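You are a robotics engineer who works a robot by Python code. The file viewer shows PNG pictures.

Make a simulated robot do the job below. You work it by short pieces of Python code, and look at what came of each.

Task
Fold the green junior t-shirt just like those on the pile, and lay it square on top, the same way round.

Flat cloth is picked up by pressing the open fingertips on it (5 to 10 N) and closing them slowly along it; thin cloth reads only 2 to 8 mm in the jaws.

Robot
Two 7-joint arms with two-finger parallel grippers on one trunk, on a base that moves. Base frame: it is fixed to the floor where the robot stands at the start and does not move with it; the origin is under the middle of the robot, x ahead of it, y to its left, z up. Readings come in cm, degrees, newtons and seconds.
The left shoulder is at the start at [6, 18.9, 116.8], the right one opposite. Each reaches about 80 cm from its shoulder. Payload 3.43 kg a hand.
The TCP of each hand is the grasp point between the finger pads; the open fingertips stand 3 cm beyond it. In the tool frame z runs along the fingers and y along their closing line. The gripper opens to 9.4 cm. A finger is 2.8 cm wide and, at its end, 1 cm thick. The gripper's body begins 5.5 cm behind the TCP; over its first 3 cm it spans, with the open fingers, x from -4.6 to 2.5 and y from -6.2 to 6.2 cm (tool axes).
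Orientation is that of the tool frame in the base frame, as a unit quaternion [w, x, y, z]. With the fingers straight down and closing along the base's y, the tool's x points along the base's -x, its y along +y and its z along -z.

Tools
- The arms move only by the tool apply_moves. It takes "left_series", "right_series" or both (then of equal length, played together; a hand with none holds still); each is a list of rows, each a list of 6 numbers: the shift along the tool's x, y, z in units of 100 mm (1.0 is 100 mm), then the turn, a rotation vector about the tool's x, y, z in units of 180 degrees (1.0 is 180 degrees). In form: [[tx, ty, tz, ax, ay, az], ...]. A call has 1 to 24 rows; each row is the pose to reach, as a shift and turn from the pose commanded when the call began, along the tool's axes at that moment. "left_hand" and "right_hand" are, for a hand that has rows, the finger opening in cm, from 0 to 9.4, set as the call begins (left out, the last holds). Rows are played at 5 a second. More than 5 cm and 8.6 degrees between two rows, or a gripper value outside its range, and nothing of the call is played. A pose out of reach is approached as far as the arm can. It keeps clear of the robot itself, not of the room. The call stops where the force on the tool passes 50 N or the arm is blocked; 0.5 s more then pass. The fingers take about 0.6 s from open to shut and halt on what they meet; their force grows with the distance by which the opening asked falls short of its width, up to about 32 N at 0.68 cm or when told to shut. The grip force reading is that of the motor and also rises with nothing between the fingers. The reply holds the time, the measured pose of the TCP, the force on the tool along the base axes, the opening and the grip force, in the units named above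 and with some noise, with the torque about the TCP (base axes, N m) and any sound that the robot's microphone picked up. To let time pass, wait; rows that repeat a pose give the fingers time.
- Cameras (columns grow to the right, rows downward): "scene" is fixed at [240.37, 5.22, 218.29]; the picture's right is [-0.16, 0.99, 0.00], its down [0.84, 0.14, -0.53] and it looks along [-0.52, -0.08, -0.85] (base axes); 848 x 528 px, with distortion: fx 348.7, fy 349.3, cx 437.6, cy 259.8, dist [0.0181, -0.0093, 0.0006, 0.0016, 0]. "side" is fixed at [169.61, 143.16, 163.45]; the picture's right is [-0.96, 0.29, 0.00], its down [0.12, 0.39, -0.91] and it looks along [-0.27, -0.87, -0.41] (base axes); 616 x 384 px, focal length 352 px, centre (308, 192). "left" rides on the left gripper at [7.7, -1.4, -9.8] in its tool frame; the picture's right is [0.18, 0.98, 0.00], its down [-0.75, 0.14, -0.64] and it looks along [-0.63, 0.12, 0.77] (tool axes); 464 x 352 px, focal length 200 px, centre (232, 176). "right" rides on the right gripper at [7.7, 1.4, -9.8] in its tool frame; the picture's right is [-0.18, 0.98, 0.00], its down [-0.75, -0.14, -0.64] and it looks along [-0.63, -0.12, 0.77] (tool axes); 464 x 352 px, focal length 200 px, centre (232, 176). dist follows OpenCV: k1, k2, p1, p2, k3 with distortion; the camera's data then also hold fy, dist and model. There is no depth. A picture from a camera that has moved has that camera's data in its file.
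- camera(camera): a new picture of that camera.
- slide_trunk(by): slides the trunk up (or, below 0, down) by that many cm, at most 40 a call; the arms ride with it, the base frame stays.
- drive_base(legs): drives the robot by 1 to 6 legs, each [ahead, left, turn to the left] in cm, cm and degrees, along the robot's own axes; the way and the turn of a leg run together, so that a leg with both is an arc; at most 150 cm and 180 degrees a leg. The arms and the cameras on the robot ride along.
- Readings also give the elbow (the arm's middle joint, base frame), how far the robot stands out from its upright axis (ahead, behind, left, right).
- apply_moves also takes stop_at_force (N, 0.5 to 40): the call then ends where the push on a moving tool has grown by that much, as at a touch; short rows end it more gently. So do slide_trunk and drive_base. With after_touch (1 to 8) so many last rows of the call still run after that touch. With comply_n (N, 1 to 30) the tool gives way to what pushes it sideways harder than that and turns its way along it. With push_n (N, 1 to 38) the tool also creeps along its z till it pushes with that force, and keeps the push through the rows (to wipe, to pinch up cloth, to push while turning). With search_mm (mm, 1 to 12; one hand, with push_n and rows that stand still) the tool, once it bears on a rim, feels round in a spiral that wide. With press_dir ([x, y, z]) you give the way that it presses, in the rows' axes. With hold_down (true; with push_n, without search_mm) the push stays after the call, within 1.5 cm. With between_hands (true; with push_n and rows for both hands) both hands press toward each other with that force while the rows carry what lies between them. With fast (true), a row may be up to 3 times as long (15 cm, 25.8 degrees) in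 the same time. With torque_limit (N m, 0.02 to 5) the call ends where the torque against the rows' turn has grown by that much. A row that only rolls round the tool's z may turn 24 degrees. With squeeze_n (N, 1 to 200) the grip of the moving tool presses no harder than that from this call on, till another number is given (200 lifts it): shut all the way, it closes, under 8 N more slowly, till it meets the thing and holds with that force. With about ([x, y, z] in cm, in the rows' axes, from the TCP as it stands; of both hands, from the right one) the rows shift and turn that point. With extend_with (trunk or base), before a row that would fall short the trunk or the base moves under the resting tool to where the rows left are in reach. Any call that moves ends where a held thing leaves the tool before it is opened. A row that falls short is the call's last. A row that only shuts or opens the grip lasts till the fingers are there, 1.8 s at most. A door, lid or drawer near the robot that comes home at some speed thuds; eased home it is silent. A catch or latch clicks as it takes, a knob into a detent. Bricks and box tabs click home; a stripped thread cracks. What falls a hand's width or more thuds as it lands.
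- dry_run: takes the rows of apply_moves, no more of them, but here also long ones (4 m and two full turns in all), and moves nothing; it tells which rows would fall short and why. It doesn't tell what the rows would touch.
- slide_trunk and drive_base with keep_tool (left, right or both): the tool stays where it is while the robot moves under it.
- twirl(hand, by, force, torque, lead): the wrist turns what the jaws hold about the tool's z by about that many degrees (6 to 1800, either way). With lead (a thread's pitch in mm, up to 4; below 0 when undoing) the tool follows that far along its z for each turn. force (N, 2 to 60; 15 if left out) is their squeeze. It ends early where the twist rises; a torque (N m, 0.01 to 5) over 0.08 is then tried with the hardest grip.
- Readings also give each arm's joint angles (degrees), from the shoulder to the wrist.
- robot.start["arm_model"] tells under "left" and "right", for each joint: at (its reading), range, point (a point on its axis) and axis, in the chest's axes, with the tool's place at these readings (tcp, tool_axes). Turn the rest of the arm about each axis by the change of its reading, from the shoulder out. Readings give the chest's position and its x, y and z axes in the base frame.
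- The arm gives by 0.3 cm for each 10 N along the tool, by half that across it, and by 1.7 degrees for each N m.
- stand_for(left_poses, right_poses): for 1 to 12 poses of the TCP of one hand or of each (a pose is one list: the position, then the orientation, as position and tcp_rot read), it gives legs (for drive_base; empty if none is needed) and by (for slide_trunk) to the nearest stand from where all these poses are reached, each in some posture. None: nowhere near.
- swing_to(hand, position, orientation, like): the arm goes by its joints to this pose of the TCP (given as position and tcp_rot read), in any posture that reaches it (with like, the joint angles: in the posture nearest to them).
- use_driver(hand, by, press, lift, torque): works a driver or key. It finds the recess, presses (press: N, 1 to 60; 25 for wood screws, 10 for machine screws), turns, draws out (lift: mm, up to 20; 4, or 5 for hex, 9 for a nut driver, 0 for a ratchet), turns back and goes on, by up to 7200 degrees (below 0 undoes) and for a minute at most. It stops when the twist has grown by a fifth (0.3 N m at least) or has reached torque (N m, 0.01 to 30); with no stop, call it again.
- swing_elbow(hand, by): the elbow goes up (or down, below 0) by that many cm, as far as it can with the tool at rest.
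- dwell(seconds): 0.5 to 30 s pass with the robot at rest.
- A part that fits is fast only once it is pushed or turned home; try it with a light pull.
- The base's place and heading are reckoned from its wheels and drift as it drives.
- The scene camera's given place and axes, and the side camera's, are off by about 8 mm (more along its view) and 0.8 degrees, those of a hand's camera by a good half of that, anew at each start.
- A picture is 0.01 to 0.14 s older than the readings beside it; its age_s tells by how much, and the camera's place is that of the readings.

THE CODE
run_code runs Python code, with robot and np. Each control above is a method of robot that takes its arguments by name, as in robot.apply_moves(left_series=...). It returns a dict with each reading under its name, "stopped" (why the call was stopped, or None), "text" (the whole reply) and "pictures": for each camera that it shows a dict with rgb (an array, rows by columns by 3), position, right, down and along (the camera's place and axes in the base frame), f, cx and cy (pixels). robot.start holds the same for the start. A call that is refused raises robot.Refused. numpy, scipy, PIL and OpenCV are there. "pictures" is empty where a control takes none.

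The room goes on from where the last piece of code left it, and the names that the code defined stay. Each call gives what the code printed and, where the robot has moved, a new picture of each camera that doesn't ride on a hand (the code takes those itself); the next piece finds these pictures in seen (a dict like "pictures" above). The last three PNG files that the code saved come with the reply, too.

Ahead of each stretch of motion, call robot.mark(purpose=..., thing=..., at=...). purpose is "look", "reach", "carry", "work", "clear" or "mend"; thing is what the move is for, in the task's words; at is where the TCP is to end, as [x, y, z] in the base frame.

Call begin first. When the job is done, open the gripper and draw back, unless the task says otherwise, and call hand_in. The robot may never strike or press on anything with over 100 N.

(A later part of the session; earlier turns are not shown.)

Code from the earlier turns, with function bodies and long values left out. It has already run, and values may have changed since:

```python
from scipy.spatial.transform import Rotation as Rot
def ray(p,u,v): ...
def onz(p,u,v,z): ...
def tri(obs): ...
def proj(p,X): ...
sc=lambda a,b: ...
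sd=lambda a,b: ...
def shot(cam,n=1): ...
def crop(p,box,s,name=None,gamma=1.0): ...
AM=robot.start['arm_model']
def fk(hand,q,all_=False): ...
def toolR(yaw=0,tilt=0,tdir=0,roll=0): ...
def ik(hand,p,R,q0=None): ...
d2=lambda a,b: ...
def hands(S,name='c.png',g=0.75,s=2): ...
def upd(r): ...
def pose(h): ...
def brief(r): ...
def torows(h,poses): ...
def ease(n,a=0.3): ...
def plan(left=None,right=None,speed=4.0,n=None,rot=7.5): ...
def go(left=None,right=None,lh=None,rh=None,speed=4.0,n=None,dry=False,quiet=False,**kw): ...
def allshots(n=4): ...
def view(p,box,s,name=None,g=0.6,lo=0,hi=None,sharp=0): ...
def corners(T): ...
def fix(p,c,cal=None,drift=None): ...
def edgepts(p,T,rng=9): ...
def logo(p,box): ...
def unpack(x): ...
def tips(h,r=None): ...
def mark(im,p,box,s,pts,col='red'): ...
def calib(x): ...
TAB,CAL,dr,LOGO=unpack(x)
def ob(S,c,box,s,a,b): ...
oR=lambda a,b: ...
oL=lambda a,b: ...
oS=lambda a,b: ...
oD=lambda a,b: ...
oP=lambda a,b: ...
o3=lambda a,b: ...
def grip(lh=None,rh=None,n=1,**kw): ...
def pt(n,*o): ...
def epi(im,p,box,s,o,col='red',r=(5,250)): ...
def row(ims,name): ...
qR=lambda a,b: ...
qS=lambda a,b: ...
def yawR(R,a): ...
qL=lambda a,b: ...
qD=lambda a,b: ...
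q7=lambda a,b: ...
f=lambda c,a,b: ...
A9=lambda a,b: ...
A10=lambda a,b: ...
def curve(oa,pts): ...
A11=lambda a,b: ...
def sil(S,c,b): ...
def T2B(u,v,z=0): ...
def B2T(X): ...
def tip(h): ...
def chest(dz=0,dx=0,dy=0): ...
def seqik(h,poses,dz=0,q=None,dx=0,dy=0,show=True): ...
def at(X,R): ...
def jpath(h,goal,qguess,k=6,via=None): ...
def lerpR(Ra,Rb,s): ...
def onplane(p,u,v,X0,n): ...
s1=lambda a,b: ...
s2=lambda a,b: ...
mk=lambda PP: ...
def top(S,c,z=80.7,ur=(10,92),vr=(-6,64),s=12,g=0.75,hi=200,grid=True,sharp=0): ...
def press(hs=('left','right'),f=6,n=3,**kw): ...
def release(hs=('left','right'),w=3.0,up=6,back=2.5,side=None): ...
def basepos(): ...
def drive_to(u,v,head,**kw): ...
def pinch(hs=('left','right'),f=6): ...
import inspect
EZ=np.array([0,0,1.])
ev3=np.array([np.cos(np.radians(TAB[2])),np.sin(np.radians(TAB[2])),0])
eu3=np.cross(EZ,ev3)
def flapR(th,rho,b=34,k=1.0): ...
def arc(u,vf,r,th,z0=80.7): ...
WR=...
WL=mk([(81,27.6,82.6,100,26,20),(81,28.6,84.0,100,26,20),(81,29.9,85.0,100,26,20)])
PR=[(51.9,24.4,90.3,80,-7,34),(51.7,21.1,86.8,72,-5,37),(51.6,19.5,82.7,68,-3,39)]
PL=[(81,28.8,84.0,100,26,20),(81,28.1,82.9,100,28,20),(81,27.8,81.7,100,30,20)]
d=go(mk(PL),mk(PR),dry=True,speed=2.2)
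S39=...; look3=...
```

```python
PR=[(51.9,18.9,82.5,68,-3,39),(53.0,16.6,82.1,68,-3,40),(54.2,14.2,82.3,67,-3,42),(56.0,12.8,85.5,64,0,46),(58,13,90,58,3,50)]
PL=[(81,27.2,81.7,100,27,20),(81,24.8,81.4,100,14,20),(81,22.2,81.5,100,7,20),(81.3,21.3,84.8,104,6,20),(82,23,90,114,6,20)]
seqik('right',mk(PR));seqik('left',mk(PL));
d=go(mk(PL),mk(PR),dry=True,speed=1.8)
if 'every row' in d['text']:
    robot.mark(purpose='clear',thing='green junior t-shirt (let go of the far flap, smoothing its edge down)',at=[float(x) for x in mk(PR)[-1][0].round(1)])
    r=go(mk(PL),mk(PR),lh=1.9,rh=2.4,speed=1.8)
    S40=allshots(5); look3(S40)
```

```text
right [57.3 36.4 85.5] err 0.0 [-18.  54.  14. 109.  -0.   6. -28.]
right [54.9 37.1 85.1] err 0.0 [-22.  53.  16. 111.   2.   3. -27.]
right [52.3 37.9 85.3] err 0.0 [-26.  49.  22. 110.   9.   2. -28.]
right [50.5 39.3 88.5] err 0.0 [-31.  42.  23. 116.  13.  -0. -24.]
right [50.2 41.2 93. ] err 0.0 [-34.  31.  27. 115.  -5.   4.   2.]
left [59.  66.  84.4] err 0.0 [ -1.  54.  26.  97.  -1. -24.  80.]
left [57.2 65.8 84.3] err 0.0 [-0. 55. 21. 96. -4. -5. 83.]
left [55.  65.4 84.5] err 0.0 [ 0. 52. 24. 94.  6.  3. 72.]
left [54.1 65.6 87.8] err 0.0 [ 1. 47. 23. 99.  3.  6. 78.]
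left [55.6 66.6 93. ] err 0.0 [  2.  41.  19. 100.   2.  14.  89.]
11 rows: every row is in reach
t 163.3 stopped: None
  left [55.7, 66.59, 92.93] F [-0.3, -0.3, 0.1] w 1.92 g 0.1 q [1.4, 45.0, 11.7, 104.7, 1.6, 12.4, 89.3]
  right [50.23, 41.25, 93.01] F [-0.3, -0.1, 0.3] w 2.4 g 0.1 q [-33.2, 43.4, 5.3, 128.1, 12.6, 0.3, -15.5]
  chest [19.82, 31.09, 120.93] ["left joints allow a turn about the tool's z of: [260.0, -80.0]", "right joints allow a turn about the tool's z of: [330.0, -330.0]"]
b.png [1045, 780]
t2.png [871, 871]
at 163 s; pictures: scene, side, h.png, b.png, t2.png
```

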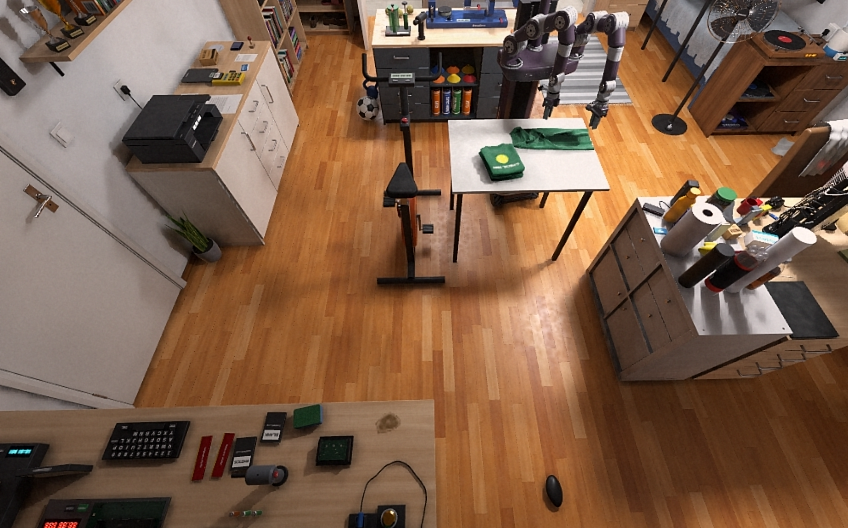

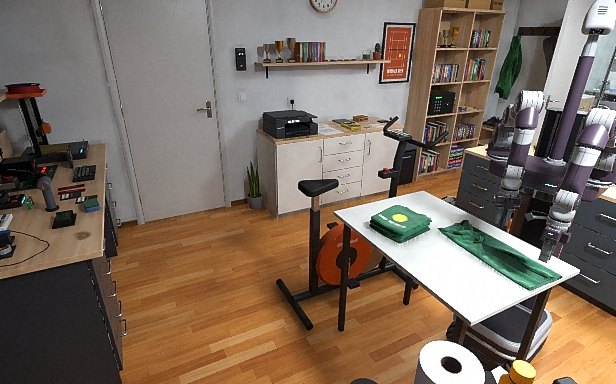

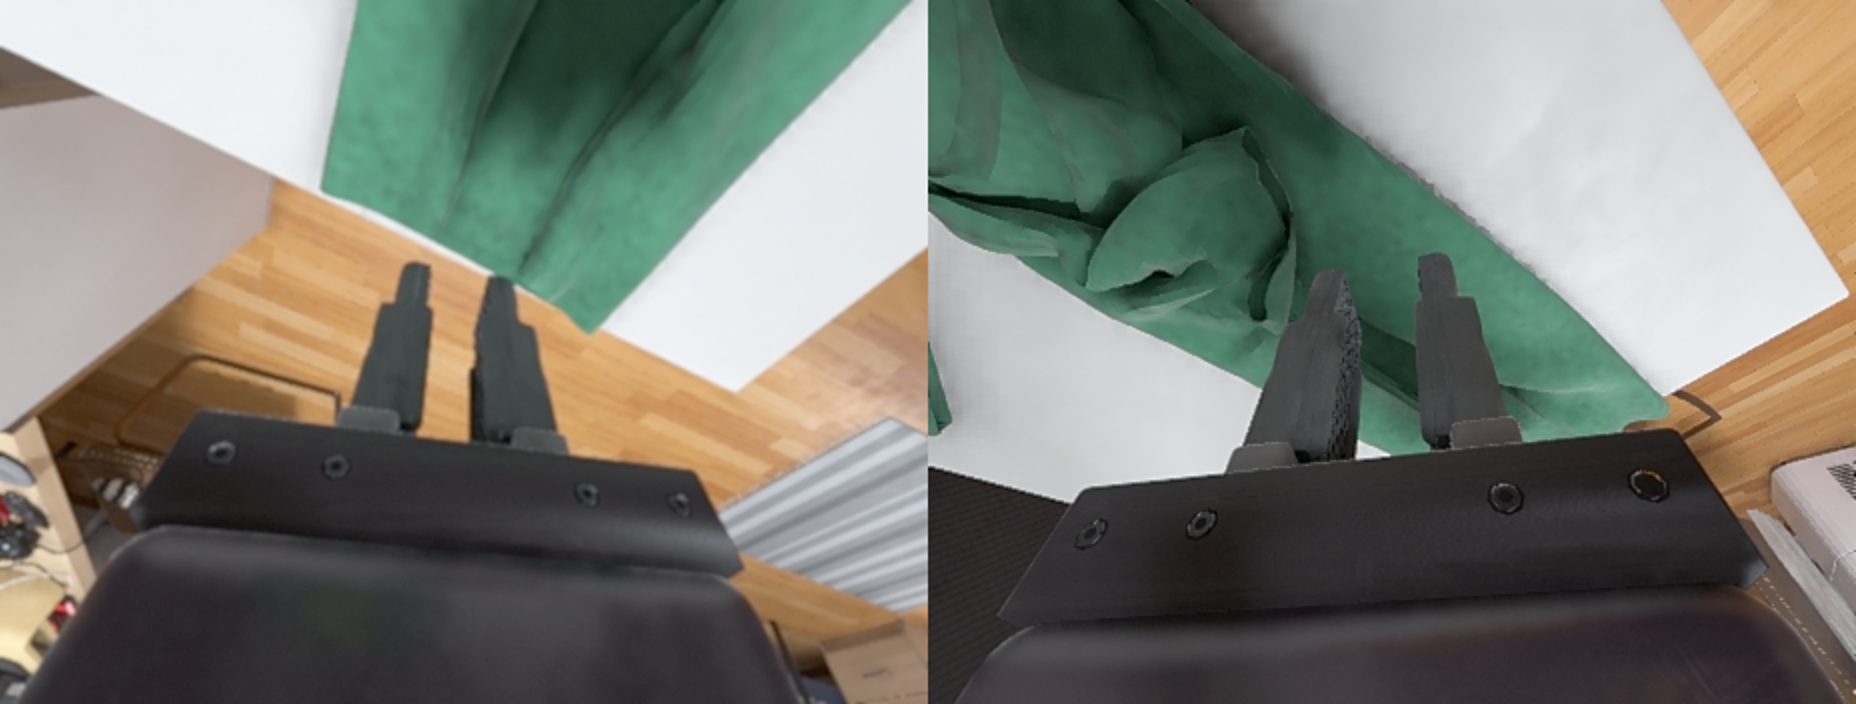

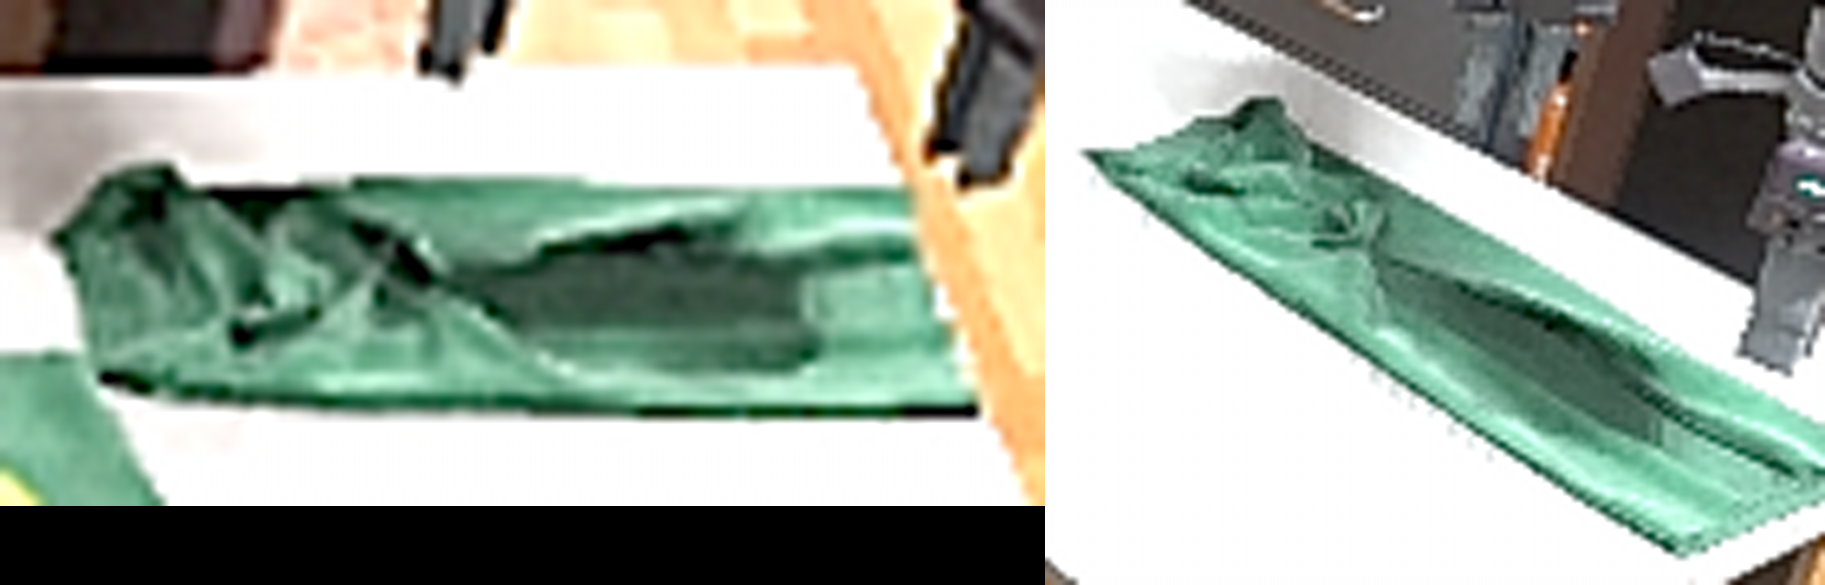

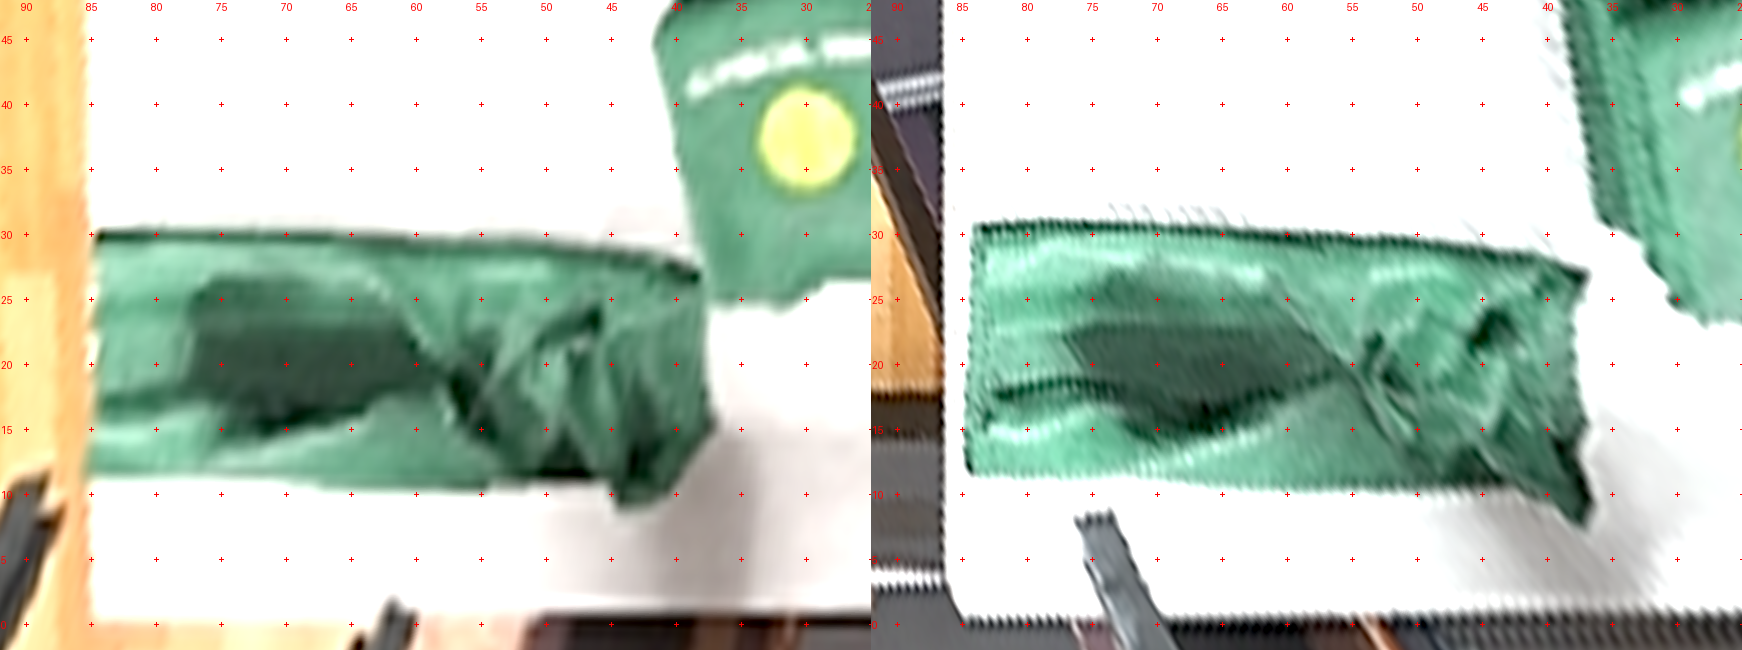

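```python
view(S40['right'],(0,0,260,200),7,'a.png',g=0.6,hi=170,sharp=0.5)
a=top(S40,'right',82.2,(36,66),(6,34),30,hi=170); b=top(S39,'right',82.2,(36,66),(6,34),30,hi=170)
row([a,b],'t.png')
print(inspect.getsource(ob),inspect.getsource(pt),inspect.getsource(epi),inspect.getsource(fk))
```

```text
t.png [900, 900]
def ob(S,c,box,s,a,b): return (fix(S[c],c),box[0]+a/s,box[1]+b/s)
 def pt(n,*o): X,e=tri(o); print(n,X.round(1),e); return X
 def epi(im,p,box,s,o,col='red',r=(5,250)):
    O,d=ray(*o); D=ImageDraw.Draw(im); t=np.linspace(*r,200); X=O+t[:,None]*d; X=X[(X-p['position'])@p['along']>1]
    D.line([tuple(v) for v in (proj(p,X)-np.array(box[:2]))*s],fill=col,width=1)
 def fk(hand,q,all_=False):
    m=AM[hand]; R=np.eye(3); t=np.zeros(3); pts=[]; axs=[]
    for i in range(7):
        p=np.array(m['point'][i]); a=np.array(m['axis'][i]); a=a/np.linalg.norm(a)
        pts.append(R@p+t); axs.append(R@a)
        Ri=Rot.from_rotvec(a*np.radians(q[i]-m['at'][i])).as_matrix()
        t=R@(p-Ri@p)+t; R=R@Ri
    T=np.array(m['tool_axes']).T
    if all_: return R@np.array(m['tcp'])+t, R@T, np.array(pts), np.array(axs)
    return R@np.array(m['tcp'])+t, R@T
at 163 s; pictures: a.png, t.png
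```

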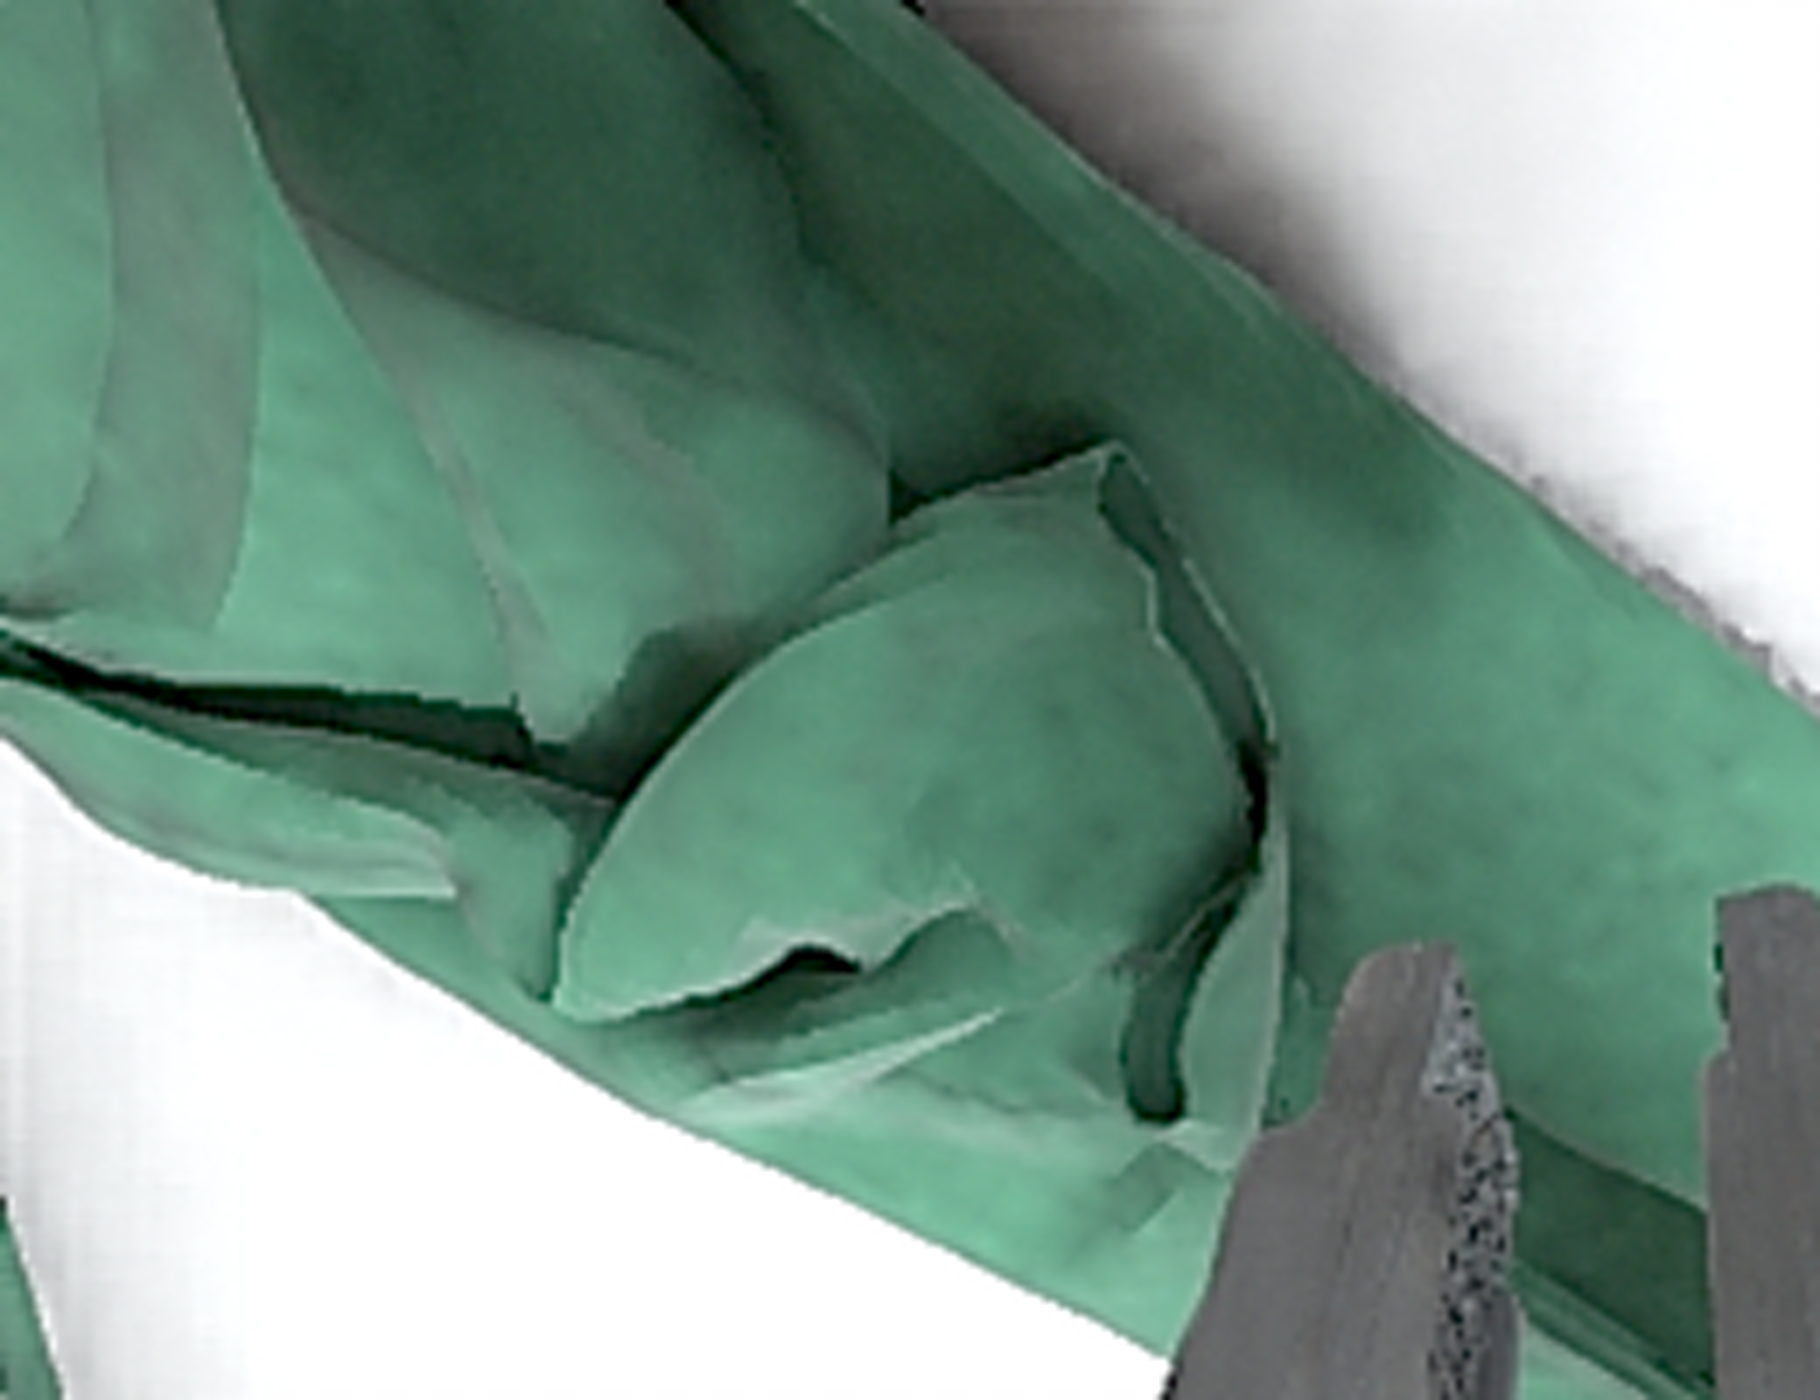

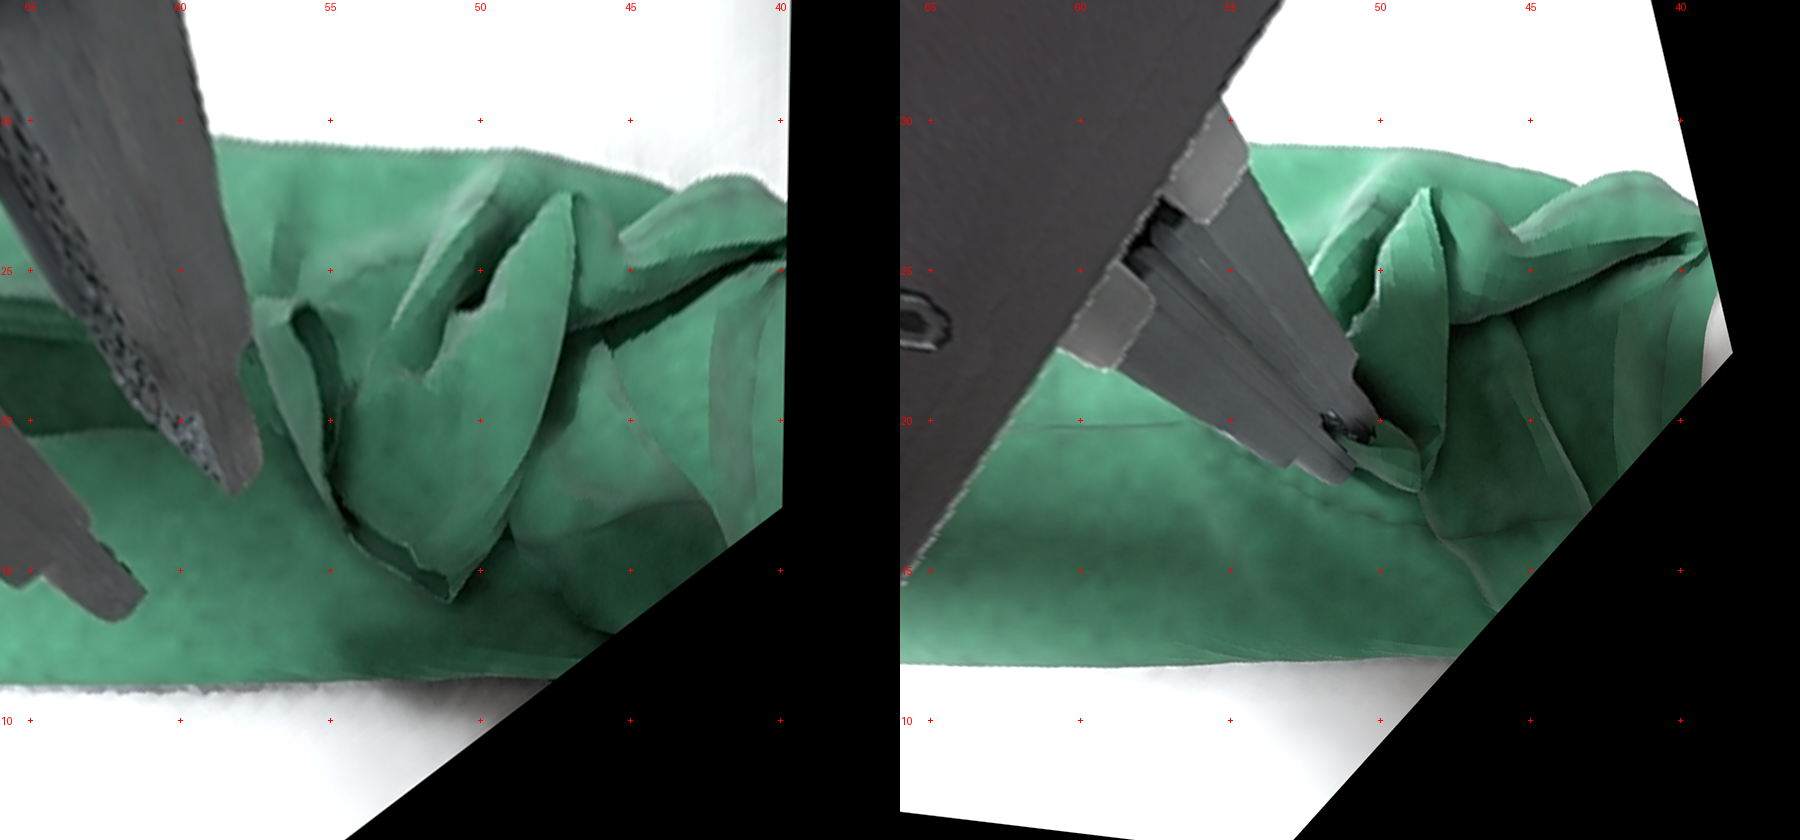

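```python
def obt(S,c,u,v,z):
    p=fix(S[c],c); uv=proj(p,T2B(u,v,z)[None])[0]; return (p,uv[0],uv[1])
def ptt(n,*o):
    X,e=tri(o); print(n,B2T(X).round(1),'z',round(X[2],1),e); return X
ptt('peak',obt(S40,'right',47.0,27.5,82.2),obt(S39,'right',48.4,27.7,82.2))
ptt('kink',obt(S40,'right',45.2,25.8,82.2),obt(S39,'right',45.4,26.2,82.2))
ptt('sh',obt(S40,'right',41.5,28.2,82.2),obt(S39,'right',41.5,28.3,82.2))
ptt('tent',obt(S40,'scene',43.3,8.8,80.7),obt(S40,'side',37.2,7.8,80.7))
ptt('neckN',obt(S40,'scene',37.0,15.3,80.7),obt(S40,'side',36.9,15.5,80.7))
ptt('neckF',obt(S40,'scene',37.8,27.0,80.7),obt(S40,'side',36.9,27.0,80.7))
ptt('hemF',obt(S40,'scene',84.5,30.2,80.7),obt(S40,'side',84.0,30.7,80.7))
ptt('hemN',obt(S40,'scene',85.2,11.6,80.7),obt(S40,'side',84.5,11.6,80.7))
a=top(S40,'left',81.0,(62,90),(5,36),26); b=top(S40,'right',81.0,(55,90),(5,36),26)
row([a,b],'t.png')
```

```text
peak [47.9 24.6] z 85.1 [0.14, 0.14]
kink [45.4 25.5] z 82.7 [0.17, 0.17]
sh [41.5 28.2] z 82.2 [0.04, 0.04]
tent [41.7 14.1] z 84.5 [0.09, 0.09]
neckN [36.9 15.5] z 80.8 [0.06, 0.06]
neckF [37.6 27.8] z 81.3 [0.04, 0.04]
hemF [84.1 30.9] z 81.0 [0.18, 0.18]
hemN [84.8 12.4] z 81.2 [0.05, 0.05]
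t.png [728, 910]
at 163 s; pictures: t.png
```

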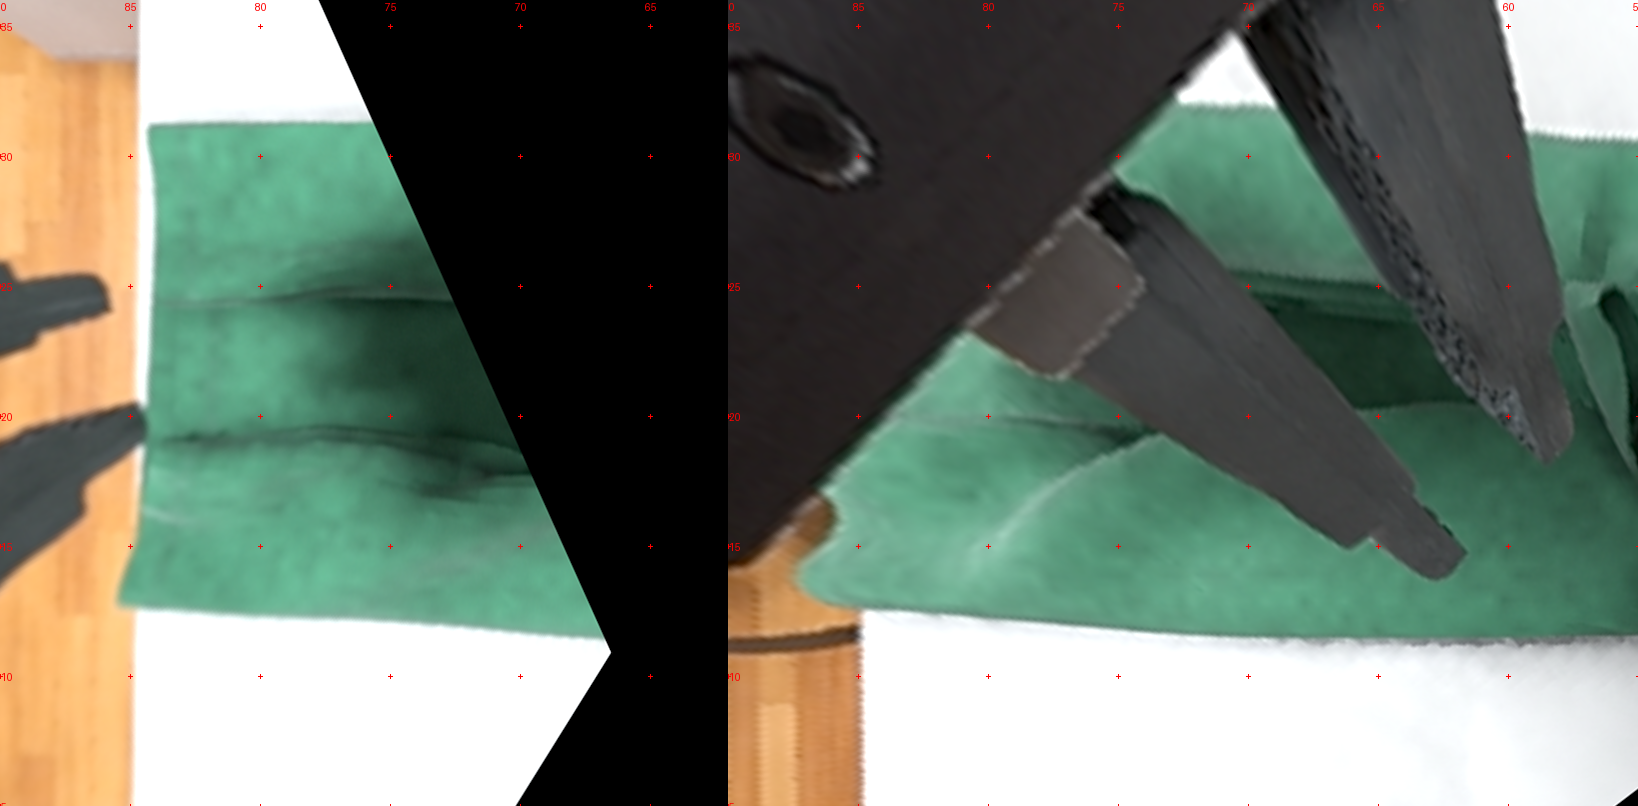

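```python
def dry(L=None,R=None):
    a={}
    if L: a['left_series']=torows('left',L)
    if R: a['right_series']=torows('right',R)
    d=robot.dry_run(**a); print(d['text']); return d
print(AM['left']['range'])
for yl,tl,tr in ((-148,0,0),(-148,0,8),(-148,5,14)):
    L=mk([(82,25,90,40,4,20),(82,27,90,-30,0,20),(82,28.5,89,-100,0,20),(81.5,28.7,86,yl,0,20),(81.5,28.7,81,yl,tl,190)])
    R=mk([(60,13,90,45,3,50),(65,13,90,30,3,60),(72,13,89,15,3,65),(81.5,14.2,86,10,tr,10),(81.5,14.2,81,10,tr,10)])
    print(yl,tl,tr); dry(L,R)
seqik('left',L); seqik('right',R);
```

```text
[[-129.0, 129.0], [-18.0, 155.0], [-26.0, 95.0], [2.0, 147.0], [-164.0, 164.0], [-115.0, 55.0], [-172.0, 172.0]]
-148 0 0
left hand would fall short: row 3, 4, 5 (row 3: joint 7 at its end (1 is at the shoulder); short by 0.5 cm and 70.0 degrees; another posture of the arm reaches the last pose; with extend_with the robot looks for a place from which the rows are in reach)
-148 0 8
left hand would fall short: row 3, 4, 5 (row 3: joint 7 at its end (1 is at the shoulder); short by 0.5 cm and 70.0 degrees; another posture of the arm reaches the last pose; with extend_with the robot looks for a place from which the rows are in reach)
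-148 5 14
left hand would fall short: row 3, 4, 5 (row 3: joint 7 at its end (1 is at the shoulder); short by 0.5 cm and 70.0 degrees; another posture of the arm reaches the last pose; with extend_with the robot looks for a place from which the rows are in reach)
right hand would fall short: row 4 (row 4: the arm would meet the other arm; short by 2.9 cm and 4.0 degrees; another posture of the arm reaches the last pose; with extend_with the robot looks for a place from which the rows are in reach)
left [57.7 67.  93. ] err 0.0 [ 1. 49.  9. 99.  1. 19. 17.]
left [59.9 67.4 93. ] err 0.0 [  0.  54.   6.  90.   0.  30. -52.]
left [61.3 67.7 92. ] err 0.0 [  -0.   58.    5.   86.    0.   32. -122.]
left [61.6 67.2 89. ] err 0.0 [  -1.   62.    6.   83.    0.   29. -169.]
left [61.9 67.2 84. ] err 0.0 [  -1.   73.    3.   72.   -2.   36. -167.]
right [49.9 43.2 93. ] err 0.0 [-36.  40.  13. 120.  -7.   4.  20.]
right [49.  48.1 93. ] err 0.0 [-41.  44.  10. 113.  -1.  10.  34.]
right [47.8 54.9 92. ] err 0.0 [-47.  52.   6. 100.  -1.  19.  54.]
right [46.6 64.5 88.9] err 0.0 [-57.  68.   2.  76. -25.  32.  90.]
right [46.6 64.5 83.9] err 0.0 [-57.  76.   2.  70. -27.  30.  92.]
at 163 s; pictures: scene, side
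```

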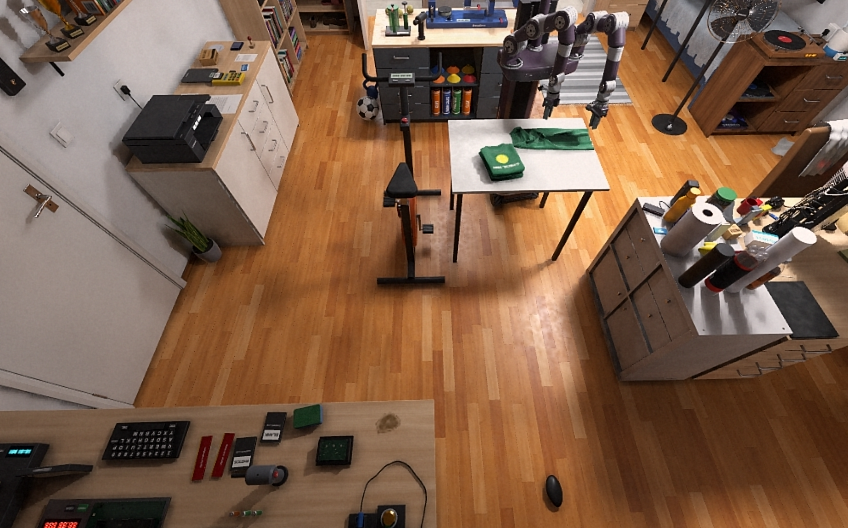

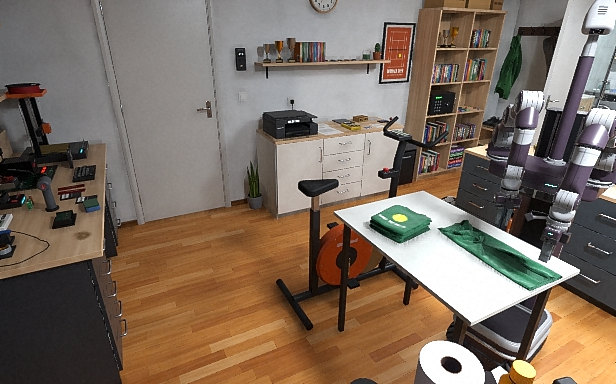

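```python
_torows0=torows
def torows(h,poses):
    rows=[list(x) for x in _torows0(h,poses)]; prev=np.zeros(3)
    for x in rows:
        w=np.array(x[3:]); n=np.linalg.norm(w)
        if n>1e-6:
            c=[w,w-2*w/n]; w=min(c,key=lambda a:np.linalg.norm(a-prev))
        x[3:]=[float(t) for t in w]; prev=w
    return rows
for yl,tl,tr in ((-148,0,0),(-148,0,8),(-148,5,14)):
    L=mk([(82,25,90,40,4,20),(82,27,90,-30,0,20),(82,28.5,89,-100,0,20),(81.5,28.7,86,yl,0,20),(81.5,28.7,81,yl,tl,190)])
    R=mk([(60,13,90,45,3,50),(65,13,90,30,3,60),(72,13,89,15,3,65),(81.5,14.2,86,10,tr,10),(81.5,14.2,81,10,tr,10)])
    print(yl,tl,tr); dry(L,R)
```

```text
-148 0 0
every row is in reach
-148 0 8
every row is in reach
-148 5 14
every row is in reach
at 163 s; pictures: scene, side
```

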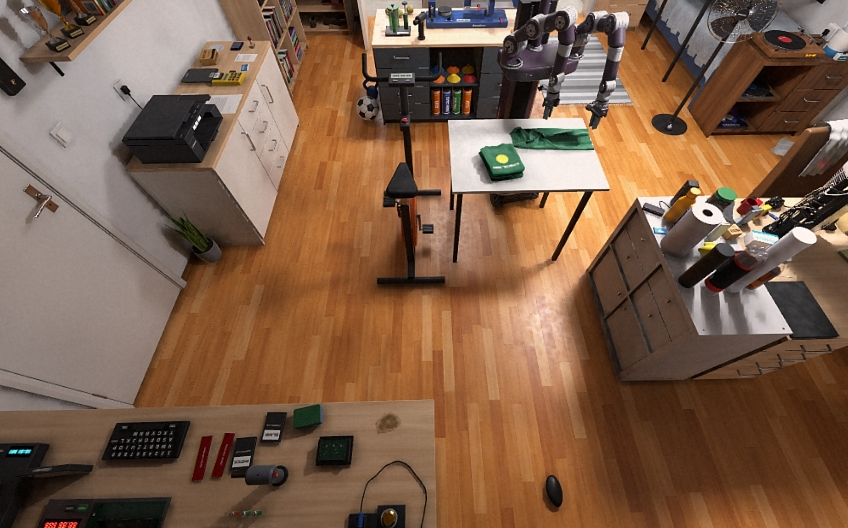

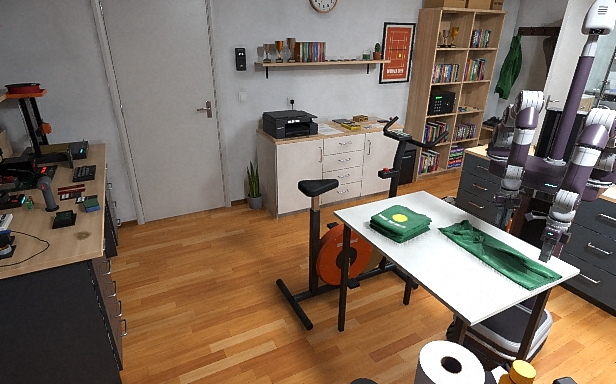

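```python
for yl in (-160,-170):
    L=mk([(82,25,90,40,4,20),(82,27,90,-30,0,20),(82,28.5,89,-100,0,20),(82.5,28.7,86,yl,0,20),(82.5,28.7,81,yl,0,190)])
    R=mk([(60,13,90,45,3,50),(65,13,90,30,3,60),(72,13,89,15,3,65),(82.5,14.2,86,10,0,10),(82.5,14.2,81,10,0,10)])
    print(yl); dry(L,R)
PR=[(50,15,90,62,0,40),(43.6,16.0,87.3,66,0,30)]
PL=[(82,24,90,85,4,20),(82,25,90,56,3,20)]
seqik('right',mk(PR+[(41.5,14.2,84,66,0,30),(39.6,12.4,81.2,66,0,30)]))
d=go(mk(PL),mk(PR),dry=True,speed=3.0)
if 'every row' in d['text']:
    robot.mark(purpose='reach',thing='green junior t-shirt (the bulge at its near shoulder)',at=[float(x) for x in mk(PR)[-1][0].round(1)])
    r=go(mk(PL),mk(PR),lh=4.4,rh=0.0,speed=3.0)
    S41=allshots(5)
    view(S41['right'],(0,0,464,260),4,'a.png',g=0.6,hi=180,sharp=0.5)
    top(S41,'right',82.2,(30,62),(4,34),30,hi=170).save('t.png')
```

```text
-160
left hand would fall short: row 4, 5 (row 4: joint 7 at its end (1 is at the shoulder); short by 0.4 cm and 8.0 degrees; no clear posture reaches the last pose from here; it does with the base 10.0 cm ahead and 0.0 to the left; it does with the tool turned by [14.0, 5.0, 0.0] degrees about the base axes; with extend_with the robot looks for a place from which the rows are in reach)
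-170
left hand would fall short: row 4, 5 (row 4: joint 7 at its end (1 is at the shoulder); short by 0.7 cm and 17.0 degrees; another posture of the arm reaches the last pose; with extend_with the robot looks for a place from which the rows are in reach)
right [53.7 33.8 93. ] err 0.0 [-19.  42.   7. 132.   4.  -1. -25.]
right [55.8 27.7 90.3] err 0.0 [ -5.  46.  10. 132.   0.  -8. -39.]
right [54.4 25.3 87. ] err 0.0 [ -2.  51.  14. 131.   0. -16. -42.]
right [53.  23.1 84.2] err 0.0 [  2.  56.  17. 130.   0. -23. -46.]
9 rows: every row is in reach
t 165.7 stopped: None
  left [57.69, 66.89, 93.03] F [-0.3, -0.1, 0.2] w 4.44 g 0.0 q [0.6, 52.7, 1.3, 102.6, 0.0, 20.4, 33.8]
  right [55.79, 27.58, 90.21] F [-0.4, -0.1, 0.5] w 0.0 g 24.7 q [-5.1, 24.5, 44.5, 110.4, 6.7, 0.7, -45.9]
  chest [19.84, 31.04, 120.92] ["left joints allow a turn about the tool's z of: [200.0, -140.0]", "right joints allow a turn about the tool's z of: [360.0, -130.0]"]
at 166 s; pictures: scene, side, a.png, t.png
```

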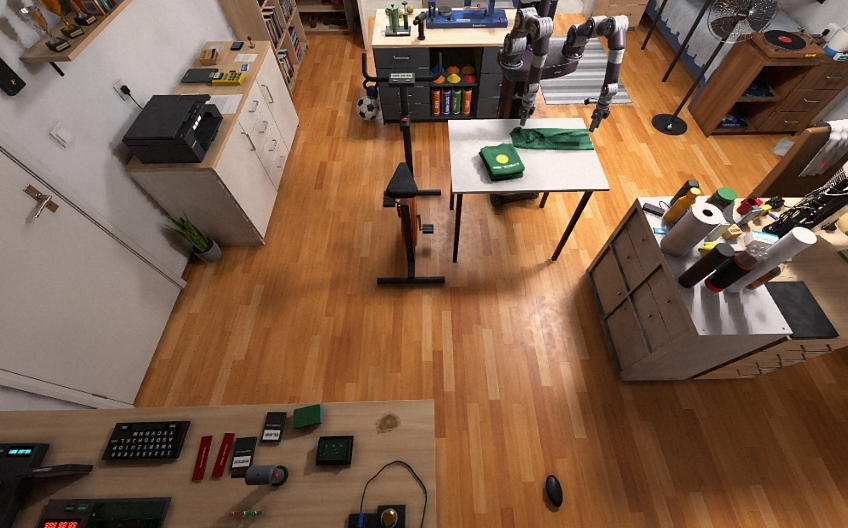

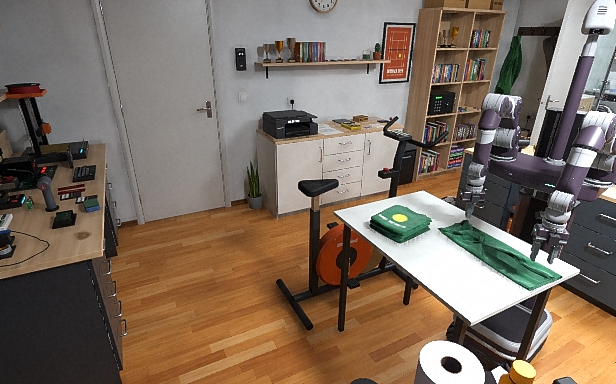

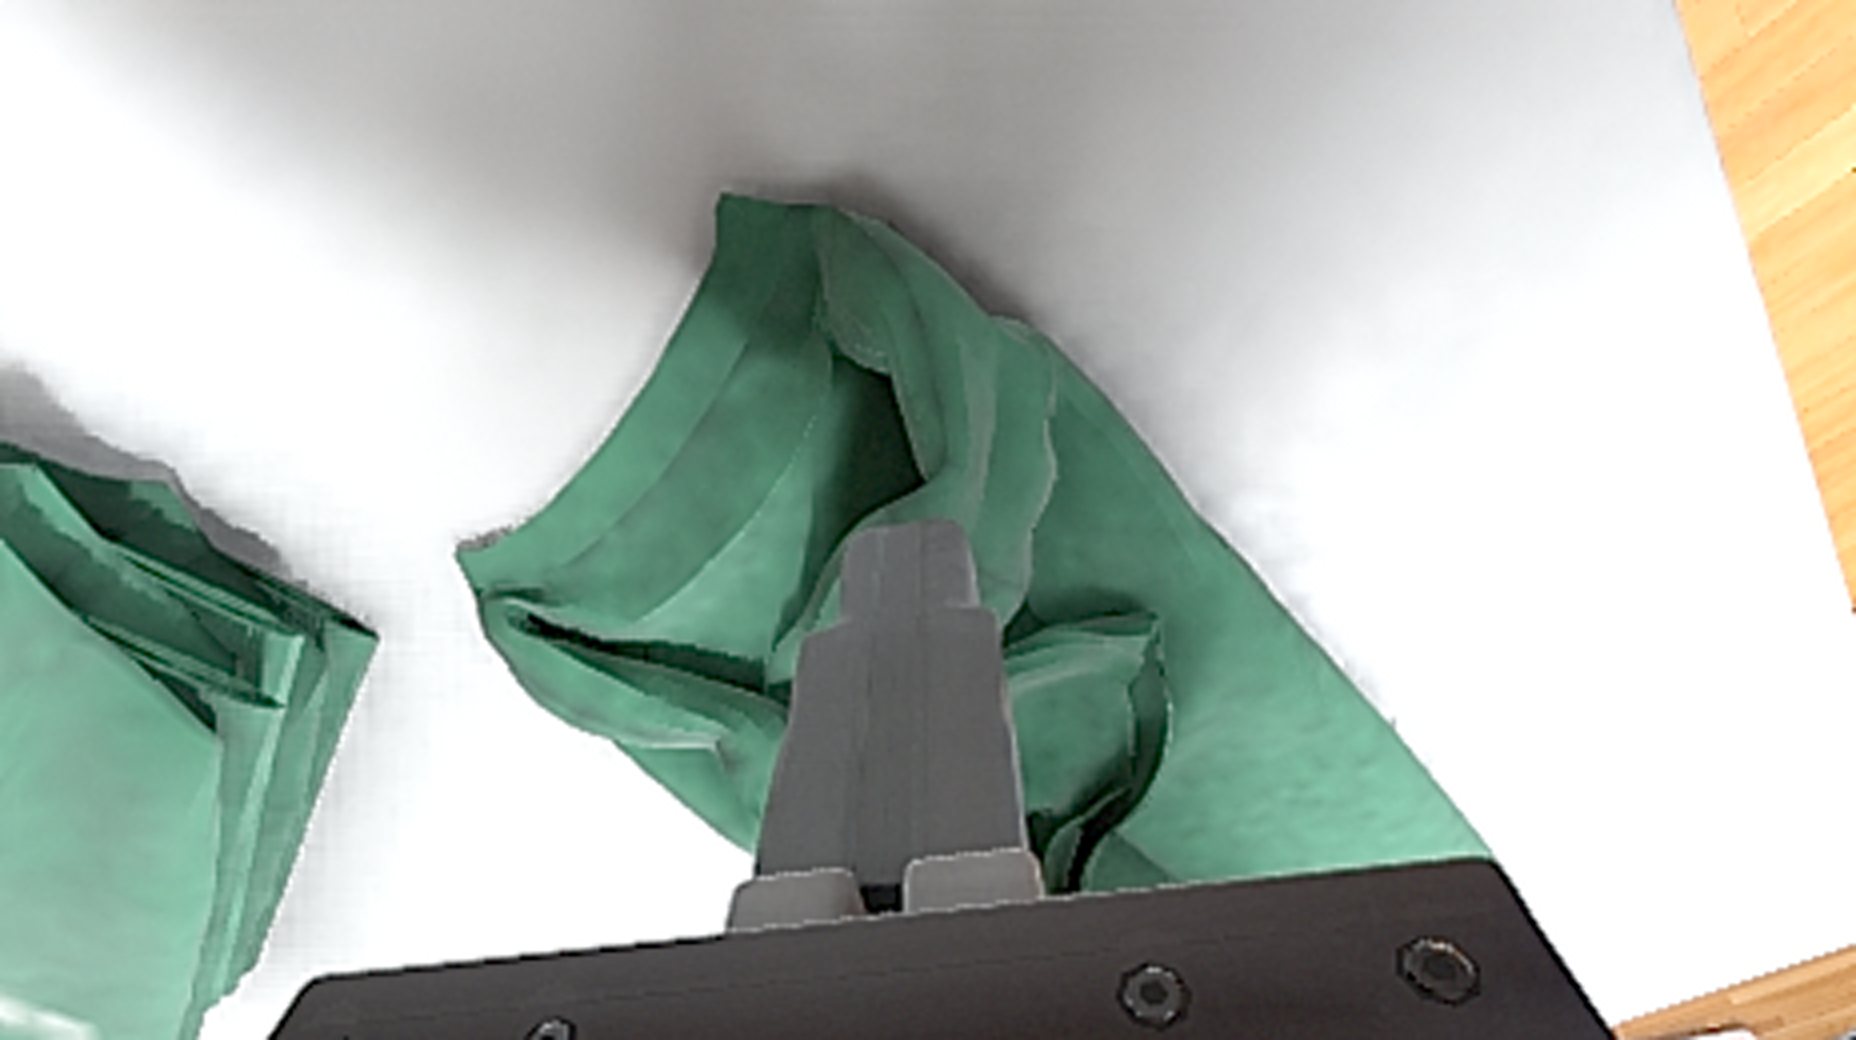

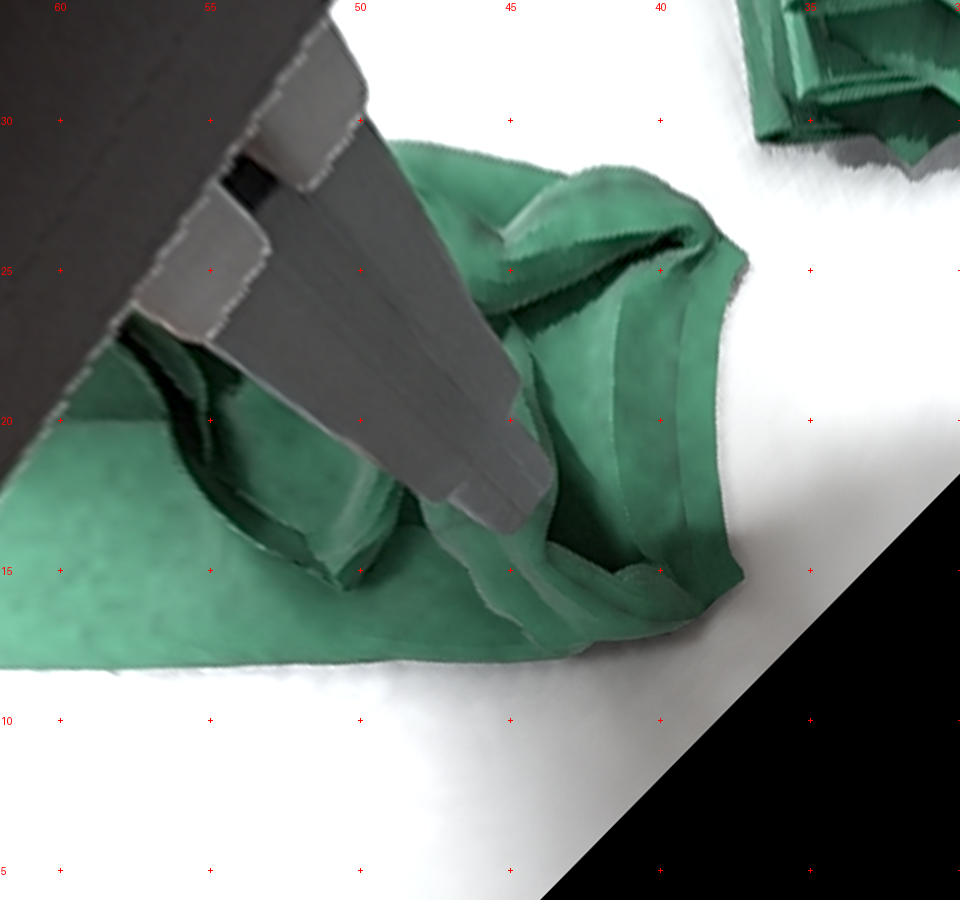

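```python
PR=[(42.7,15.5,84.8,66,0,30),(41.4,13.7,82.7,66,0,30),(40.5,12.4,81.15,66,0,30)]
PL=[(82,25.3,90,46,3,20),(82,25.6,90,36,2,20),(82,26,90,26,2,20)]
d=go(mk(PL),mk(PR),dry=True,speed=1.6)
if 'every row' in d['text']:
    robot.mark(purpose='work',thing='green junior t-shirt (smooth the near shoulder flat)',at=[float(x) for x in mk(PR)[-1][0].round(1)])
    r=go(mk(PL),mk(PR),speed=1.6)
    S42=allshots(3)
    view(S42['right'],(0,0,464,260),4,'a.png',g=0.6,hi=180,sharp=0.5)
    i1=view(S42['scene'],(505,112,600,158),11,None,g=0.7,hi=200,sharp=0.8); i2=view(S42['side'],(432,205,552,295),6.5,None,g=0.7,hi=200)
    row([i1,i2],'b.png')
```

```text
6 rows: every row is in reach
t 167.3 stopped: None
  left [58.83, 67.22, 92.98] F [-0.3, -0.2, 0.1] w 4.44 g 0.1 q [0.4, 58.1, -6.6, 102.9, -0.1, 23.3, 3.8]
  right [52.79, 24.02, 84.14] F [-0.3, 0.2, 0.8] w 0.0 g 25.0 q [-0.5, 10.2, 84.8, 84.2, 3.3, 1.0, -47.1]
  chest [19.83, 31.01, 120.88] ["left joints allow a turn about the tool's z of: [170.0, -170.0]", "right joints allow a turn about the tool's z of: [360.0, -290.0]"]
b.png [1045, 780]
at 167 s; pictures: scene, side, a.png, b.png
```

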